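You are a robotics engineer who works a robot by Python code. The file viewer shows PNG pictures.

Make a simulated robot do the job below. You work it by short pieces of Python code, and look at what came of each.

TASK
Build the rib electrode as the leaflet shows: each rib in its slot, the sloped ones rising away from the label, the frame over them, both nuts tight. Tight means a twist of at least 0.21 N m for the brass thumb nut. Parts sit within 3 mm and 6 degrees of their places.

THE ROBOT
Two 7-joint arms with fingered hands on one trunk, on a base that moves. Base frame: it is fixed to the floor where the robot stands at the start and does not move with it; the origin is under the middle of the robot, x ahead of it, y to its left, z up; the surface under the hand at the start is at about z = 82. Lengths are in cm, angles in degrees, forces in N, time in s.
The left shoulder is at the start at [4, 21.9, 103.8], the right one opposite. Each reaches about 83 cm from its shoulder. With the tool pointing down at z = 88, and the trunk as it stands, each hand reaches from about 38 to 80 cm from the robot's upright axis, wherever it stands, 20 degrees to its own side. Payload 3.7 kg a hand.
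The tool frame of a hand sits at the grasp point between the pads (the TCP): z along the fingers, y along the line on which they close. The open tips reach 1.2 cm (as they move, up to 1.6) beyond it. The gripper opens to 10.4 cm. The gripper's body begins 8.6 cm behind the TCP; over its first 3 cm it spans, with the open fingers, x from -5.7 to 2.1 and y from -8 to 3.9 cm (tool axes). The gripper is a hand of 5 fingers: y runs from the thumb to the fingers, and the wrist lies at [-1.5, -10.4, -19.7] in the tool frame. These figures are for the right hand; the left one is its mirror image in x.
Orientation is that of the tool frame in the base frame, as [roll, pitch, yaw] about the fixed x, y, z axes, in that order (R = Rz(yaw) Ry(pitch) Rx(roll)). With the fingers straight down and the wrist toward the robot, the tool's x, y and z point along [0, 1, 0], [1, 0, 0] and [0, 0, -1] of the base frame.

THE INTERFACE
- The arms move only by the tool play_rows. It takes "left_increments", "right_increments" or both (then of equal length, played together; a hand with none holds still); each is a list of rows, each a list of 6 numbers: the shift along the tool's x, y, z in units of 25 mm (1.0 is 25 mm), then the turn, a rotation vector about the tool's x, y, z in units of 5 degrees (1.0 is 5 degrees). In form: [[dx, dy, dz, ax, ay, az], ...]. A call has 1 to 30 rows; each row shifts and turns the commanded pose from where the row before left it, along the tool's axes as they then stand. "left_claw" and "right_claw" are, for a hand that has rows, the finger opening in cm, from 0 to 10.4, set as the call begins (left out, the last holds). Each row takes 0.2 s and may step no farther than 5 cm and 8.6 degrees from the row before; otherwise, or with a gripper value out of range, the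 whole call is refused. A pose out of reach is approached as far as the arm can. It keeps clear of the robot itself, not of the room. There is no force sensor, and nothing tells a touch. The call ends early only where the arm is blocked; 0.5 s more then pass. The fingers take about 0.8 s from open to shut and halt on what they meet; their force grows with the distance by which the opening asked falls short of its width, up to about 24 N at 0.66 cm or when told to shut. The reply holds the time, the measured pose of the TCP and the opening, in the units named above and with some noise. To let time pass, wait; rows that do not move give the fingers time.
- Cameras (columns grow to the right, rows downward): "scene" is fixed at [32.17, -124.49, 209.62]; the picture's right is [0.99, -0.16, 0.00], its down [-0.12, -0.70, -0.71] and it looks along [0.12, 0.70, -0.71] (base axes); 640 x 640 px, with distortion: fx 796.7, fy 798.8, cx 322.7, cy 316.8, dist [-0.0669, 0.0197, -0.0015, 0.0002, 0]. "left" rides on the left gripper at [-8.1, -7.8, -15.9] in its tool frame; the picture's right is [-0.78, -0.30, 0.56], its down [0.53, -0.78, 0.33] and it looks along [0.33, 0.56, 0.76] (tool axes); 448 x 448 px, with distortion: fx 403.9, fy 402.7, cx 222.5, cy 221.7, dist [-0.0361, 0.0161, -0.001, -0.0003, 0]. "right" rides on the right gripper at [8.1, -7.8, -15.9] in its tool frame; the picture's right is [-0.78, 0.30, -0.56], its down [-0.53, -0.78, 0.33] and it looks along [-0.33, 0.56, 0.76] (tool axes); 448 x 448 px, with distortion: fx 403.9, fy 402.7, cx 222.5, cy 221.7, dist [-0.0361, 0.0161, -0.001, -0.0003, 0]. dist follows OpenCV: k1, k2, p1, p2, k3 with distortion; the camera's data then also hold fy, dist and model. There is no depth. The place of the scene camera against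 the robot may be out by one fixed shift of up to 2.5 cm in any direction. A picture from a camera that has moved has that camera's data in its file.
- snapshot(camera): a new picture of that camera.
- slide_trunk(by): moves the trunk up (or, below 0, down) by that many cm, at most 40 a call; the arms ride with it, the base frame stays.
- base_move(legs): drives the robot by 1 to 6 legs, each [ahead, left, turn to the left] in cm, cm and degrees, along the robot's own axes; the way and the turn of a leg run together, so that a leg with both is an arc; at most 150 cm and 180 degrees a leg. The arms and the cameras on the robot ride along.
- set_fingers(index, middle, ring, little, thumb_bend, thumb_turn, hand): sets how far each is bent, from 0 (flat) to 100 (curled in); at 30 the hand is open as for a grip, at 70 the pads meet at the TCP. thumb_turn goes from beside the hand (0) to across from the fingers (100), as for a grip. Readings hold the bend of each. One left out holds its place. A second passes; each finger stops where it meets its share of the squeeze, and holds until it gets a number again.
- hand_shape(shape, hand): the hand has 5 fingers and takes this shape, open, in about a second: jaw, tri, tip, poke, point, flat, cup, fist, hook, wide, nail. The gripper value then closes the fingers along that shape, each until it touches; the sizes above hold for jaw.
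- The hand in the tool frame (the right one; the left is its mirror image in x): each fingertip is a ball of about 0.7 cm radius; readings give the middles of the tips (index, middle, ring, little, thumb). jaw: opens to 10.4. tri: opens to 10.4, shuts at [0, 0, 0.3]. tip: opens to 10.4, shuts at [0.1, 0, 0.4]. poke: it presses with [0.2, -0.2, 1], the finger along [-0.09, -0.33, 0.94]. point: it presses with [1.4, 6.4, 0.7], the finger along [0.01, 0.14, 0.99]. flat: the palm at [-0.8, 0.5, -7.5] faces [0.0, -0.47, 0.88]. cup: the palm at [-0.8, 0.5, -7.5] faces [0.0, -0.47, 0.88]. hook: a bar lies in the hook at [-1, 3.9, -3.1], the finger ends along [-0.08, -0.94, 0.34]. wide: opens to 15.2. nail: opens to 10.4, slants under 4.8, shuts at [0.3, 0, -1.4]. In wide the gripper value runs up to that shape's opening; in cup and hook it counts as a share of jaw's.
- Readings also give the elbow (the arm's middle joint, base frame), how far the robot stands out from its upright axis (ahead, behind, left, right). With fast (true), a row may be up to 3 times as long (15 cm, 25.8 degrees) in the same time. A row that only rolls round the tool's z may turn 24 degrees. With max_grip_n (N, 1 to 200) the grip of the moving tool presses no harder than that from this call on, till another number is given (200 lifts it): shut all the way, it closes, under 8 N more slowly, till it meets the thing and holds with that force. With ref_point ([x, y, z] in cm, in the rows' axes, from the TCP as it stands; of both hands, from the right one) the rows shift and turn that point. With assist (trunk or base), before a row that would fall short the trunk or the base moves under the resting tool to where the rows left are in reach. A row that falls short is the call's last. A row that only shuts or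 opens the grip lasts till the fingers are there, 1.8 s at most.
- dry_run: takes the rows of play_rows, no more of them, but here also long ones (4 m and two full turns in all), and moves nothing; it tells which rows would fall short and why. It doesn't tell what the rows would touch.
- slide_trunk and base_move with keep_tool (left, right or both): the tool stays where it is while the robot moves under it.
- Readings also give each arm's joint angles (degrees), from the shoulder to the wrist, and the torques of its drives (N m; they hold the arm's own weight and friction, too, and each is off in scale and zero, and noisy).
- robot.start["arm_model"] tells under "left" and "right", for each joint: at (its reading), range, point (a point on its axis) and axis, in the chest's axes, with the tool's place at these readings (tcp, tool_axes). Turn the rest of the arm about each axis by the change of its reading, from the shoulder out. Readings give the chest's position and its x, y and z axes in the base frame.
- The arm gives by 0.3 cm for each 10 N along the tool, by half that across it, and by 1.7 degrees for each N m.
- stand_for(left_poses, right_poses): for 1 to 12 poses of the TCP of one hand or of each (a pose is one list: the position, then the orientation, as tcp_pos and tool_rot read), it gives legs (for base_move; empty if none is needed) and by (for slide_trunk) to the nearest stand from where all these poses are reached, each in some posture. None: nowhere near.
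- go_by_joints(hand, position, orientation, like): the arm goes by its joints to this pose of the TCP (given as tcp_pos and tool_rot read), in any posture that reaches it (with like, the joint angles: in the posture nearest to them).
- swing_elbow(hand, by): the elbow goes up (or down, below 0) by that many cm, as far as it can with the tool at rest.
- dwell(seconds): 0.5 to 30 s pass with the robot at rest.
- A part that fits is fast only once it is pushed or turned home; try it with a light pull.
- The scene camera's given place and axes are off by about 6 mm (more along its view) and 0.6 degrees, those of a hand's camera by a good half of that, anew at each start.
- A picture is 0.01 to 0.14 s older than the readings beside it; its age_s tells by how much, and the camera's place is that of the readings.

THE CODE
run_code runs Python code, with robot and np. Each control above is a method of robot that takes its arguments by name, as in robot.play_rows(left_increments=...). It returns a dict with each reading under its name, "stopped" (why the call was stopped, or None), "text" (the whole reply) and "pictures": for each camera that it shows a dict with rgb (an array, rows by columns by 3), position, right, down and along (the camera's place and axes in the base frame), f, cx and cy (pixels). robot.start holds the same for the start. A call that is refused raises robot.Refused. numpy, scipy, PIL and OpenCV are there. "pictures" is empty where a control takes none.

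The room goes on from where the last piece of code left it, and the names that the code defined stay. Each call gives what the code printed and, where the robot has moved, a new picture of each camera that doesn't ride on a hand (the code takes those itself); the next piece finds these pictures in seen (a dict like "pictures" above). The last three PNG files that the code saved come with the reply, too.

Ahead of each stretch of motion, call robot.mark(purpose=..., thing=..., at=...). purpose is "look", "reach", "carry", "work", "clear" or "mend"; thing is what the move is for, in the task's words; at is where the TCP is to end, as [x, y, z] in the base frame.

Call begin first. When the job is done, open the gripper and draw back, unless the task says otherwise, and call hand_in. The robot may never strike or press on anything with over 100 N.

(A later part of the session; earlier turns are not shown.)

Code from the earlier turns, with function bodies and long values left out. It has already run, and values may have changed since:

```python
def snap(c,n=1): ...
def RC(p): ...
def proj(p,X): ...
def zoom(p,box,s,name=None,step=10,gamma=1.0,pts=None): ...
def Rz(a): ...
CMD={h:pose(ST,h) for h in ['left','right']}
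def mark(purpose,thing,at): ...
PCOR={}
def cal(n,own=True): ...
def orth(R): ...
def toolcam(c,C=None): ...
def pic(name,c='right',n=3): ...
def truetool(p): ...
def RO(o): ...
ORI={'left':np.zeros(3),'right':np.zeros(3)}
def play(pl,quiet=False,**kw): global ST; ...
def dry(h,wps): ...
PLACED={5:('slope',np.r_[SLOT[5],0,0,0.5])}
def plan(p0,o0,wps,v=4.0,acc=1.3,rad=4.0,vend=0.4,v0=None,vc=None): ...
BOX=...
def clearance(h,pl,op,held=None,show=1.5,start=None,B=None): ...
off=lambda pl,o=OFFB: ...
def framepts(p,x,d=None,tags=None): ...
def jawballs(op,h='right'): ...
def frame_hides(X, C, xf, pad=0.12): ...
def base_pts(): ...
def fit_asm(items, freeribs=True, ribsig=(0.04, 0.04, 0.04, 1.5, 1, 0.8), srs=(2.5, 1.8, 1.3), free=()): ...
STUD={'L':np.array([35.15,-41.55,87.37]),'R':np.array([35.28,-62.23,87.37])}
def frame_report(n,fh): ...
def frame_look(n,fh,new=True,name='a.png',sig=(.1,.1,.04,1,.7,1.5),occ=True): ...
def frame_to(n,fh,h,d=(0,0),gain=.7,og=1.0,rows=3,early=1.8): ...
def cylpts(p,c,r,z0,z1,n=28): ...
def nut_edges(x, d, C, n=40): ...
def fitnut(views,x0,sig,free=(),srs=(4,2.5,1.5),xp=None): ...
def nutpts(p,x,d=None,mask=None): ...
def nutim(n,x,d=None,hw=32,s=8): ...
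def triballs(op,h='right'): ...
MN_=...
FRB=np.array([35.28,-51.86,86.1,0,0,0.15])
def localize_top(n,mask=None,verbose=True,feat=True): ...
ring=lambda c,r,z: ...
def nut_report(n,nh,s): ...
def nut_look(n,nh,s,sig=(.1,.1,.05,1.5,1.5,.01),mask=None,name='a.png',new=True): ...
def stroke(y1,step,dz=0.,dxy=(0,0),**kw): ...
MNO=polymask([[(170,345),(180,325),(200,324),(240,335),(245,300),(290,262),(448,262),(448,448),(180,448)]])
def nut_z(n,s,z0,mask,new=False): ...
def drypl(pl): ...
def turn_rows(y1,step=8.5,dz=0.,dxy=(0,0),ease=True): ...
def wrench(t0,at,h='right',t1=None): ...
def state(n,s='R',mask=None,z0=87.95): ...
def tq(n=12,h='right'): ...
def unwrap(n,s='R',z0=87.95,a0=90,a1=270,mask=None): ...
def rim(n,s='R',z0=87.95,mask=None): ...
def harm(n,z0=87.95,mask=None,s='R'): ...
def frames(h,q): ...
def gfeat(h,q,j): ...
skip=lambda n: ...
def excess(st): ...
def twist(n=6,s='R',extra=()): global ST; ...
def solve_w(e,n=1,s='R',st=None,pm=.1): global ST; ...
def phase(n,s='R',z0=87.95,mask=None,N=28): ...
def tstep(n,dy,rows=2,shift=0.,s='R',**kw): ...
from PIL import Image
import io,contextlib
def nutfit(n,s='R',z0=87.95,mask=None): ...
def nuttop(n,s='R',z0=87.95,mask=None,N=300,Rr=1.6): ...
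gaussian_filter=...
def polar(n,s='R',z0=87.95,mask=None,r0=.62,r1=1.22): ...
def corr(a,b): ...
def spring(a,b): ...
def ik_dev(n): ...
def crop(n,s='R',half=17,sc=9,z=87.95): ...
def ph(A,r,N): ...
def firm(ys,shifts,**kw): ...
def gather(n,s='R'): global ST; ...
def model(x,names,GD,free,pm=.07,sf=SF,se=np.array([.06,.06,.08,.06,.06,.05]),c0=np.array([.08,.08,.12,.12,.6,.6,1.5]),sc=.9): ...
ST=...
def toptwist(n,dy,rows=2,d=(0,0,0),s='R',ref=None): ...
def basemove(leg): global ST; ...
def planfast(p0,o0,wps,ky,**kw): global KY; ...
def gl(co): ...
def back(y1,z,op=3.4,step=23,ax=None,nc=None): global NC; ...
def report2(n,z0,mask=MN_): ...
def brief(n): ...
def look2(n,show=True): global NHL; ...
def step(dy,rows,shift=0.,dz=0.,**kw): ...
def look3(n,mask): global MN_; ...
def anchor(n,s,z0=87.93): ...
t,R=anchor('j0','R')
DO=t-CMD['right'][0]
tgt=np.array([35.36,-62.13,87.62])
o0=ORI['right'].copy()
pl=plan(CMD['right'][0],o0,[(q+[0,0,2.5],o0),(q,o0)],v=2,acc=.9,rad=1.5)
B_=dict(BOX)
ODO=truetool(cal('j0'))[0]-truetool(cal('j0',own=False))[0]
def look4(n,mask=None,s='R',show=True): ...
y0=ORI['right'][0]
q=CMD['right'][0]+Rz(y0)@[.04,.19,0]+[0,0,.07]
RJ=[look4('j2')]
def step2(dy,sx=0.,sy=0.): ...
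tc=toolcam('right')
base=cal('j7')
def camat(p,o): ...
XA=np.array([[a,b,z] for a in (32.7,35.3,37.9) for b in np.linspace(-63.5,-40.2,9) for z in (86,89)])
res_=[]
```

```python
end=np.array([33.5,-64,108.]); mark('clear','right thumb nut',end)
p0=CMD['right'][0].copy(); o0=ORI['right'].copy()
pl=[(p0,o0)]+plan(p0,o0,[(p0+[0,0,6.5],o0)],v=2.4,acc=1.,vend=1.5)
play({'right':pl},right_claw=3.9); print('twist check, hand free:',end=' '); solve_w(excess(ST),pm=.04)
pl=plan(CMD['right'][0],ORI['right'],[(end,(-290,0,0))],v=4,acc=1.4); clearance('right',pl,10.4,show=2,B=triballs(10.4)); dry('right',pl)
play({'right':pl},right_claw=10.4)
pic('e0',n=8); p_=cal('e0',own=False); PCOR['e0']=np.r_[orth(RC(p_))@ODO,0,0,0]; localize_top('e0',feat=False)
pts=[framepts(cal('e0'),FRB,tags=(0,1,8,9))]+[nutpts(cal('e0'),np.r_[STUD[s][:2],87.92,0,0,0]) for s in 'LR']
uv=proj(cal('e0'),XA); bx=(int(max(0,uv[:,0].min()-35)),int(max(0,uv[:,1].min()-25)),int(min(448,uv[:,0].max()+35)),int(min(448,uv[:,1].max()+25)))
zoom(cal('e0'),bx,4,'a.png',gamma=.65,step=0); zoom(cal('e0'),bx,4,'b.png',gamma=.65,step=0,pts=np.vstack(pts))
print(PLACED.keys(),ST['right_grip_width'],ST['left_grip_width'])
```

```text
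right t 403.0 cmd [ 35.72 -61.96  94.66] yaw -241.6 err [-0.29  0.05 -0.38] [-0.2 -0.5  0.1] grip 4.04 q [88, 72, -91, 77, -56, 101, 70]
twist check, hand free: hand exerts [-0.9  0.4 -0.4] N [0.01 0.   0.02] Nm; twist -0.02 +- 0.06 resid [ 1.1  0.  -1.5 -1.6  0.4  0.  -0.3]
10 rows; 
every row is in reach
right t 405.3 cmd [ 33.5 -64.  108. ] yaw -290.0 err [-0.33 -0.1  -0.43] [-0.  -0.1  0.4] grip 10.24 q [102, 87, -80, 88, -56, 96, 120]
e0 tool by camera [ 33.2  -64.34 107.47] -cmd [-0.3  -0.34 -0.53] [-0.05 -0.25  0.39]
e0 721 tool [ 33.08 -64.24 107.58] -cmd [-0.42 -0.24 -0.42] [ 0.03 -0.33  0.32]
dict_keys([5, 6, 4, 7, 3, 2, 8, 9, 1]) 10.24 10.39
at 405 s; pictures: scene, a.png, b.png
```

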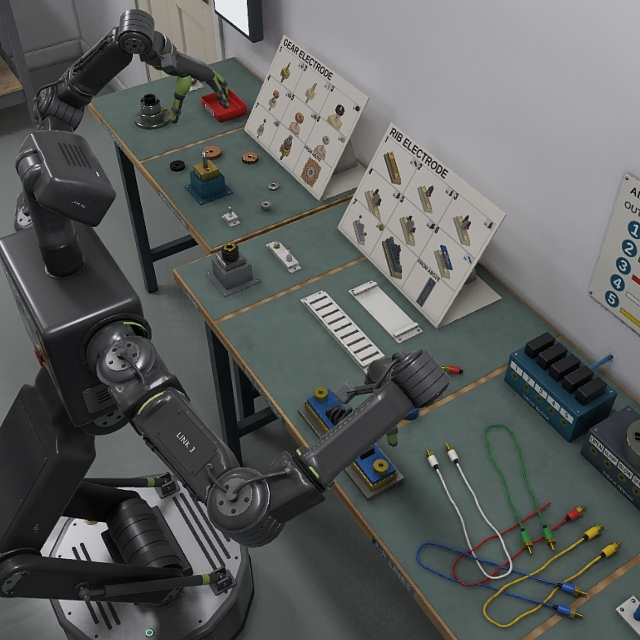

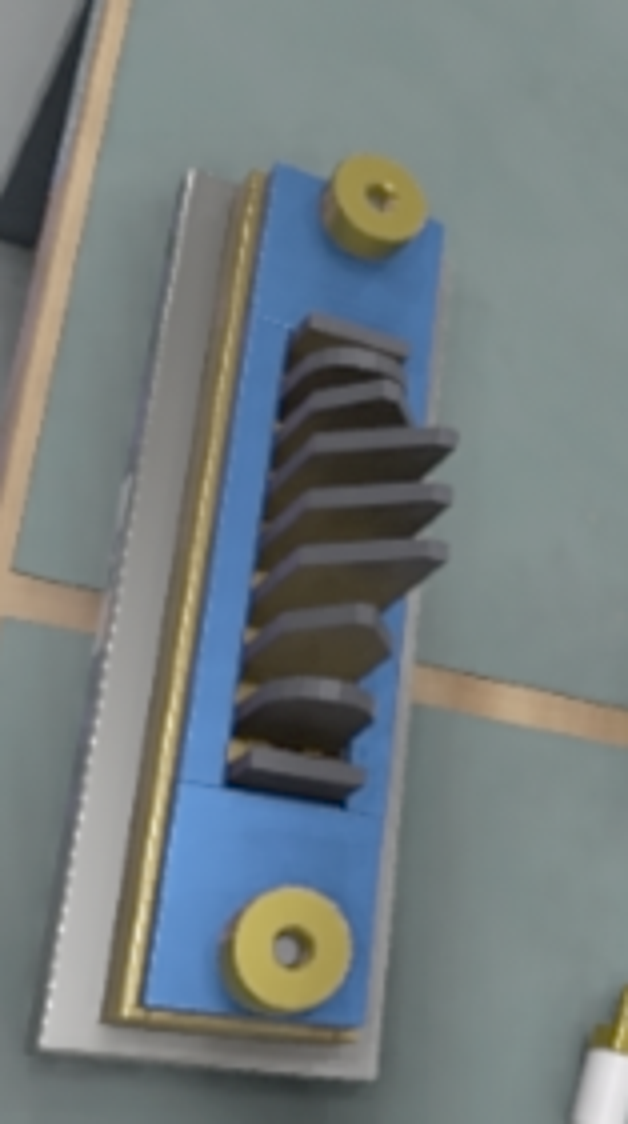

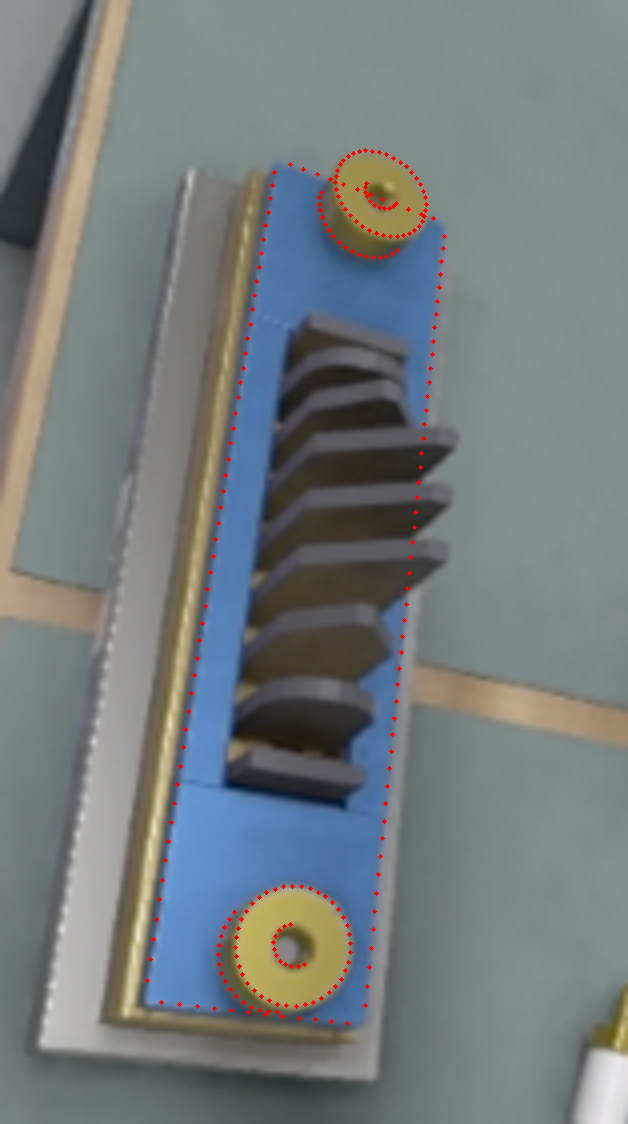

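```python
s0=robot.start['pictures']['scene']['rgb']; s1=snap('scene',4)['rgb']
df=np.abs(gaussian_filter(s0.astype(float),(1,1,0))-gaussian_filter(s1.astype(float),(1,1,0))).max(-1)
Image.fromarray(np.hstack([s0,s1,np.repeat(np.clip(df*5,0,255).astype(np.uint8)[...,None],3,-1)])).save('a.png')
```

```text
at 405 s; pictures: a.png
```

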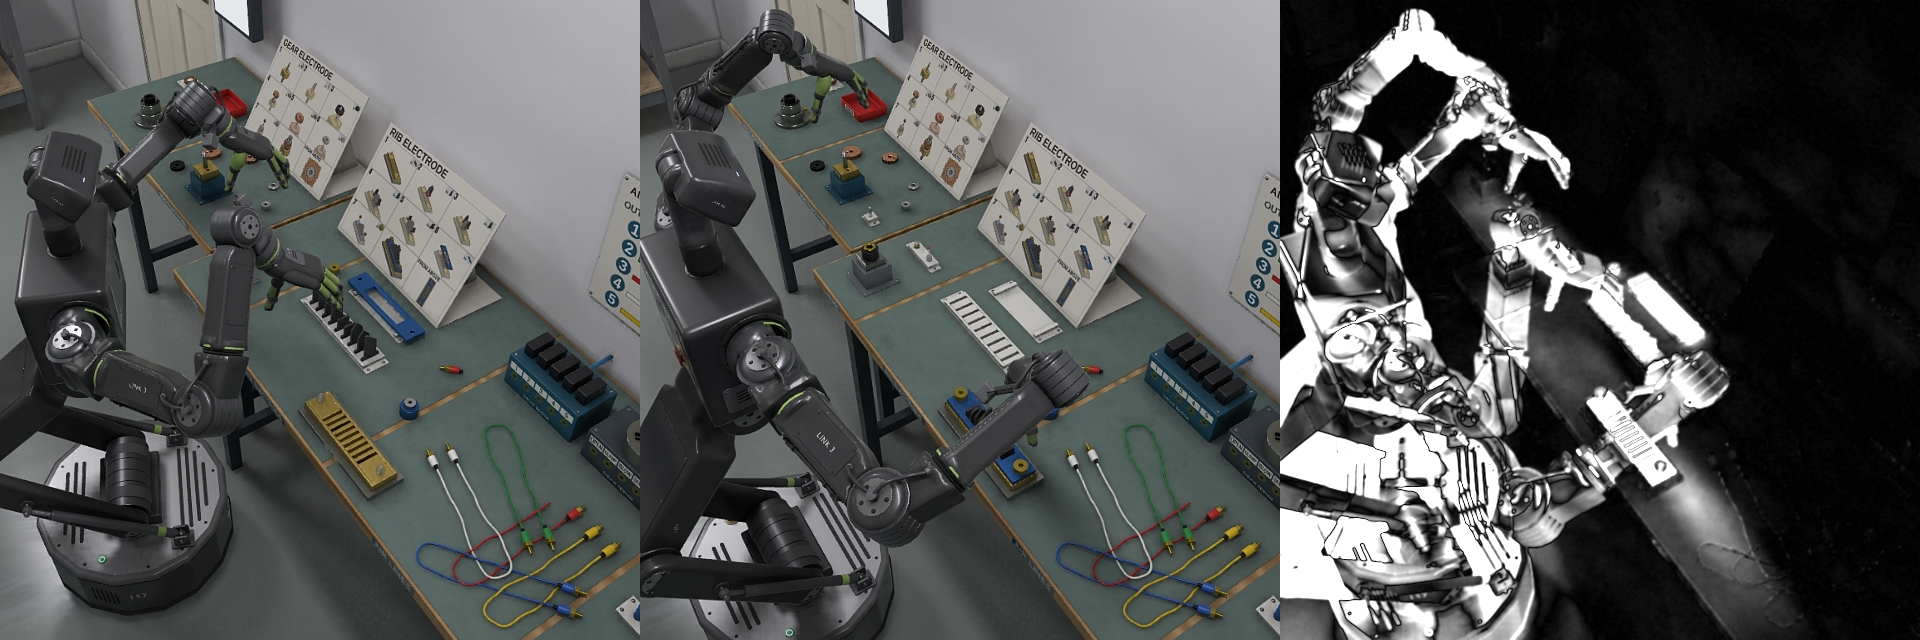

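Request:
hand_in()

```text
Handed in.
```

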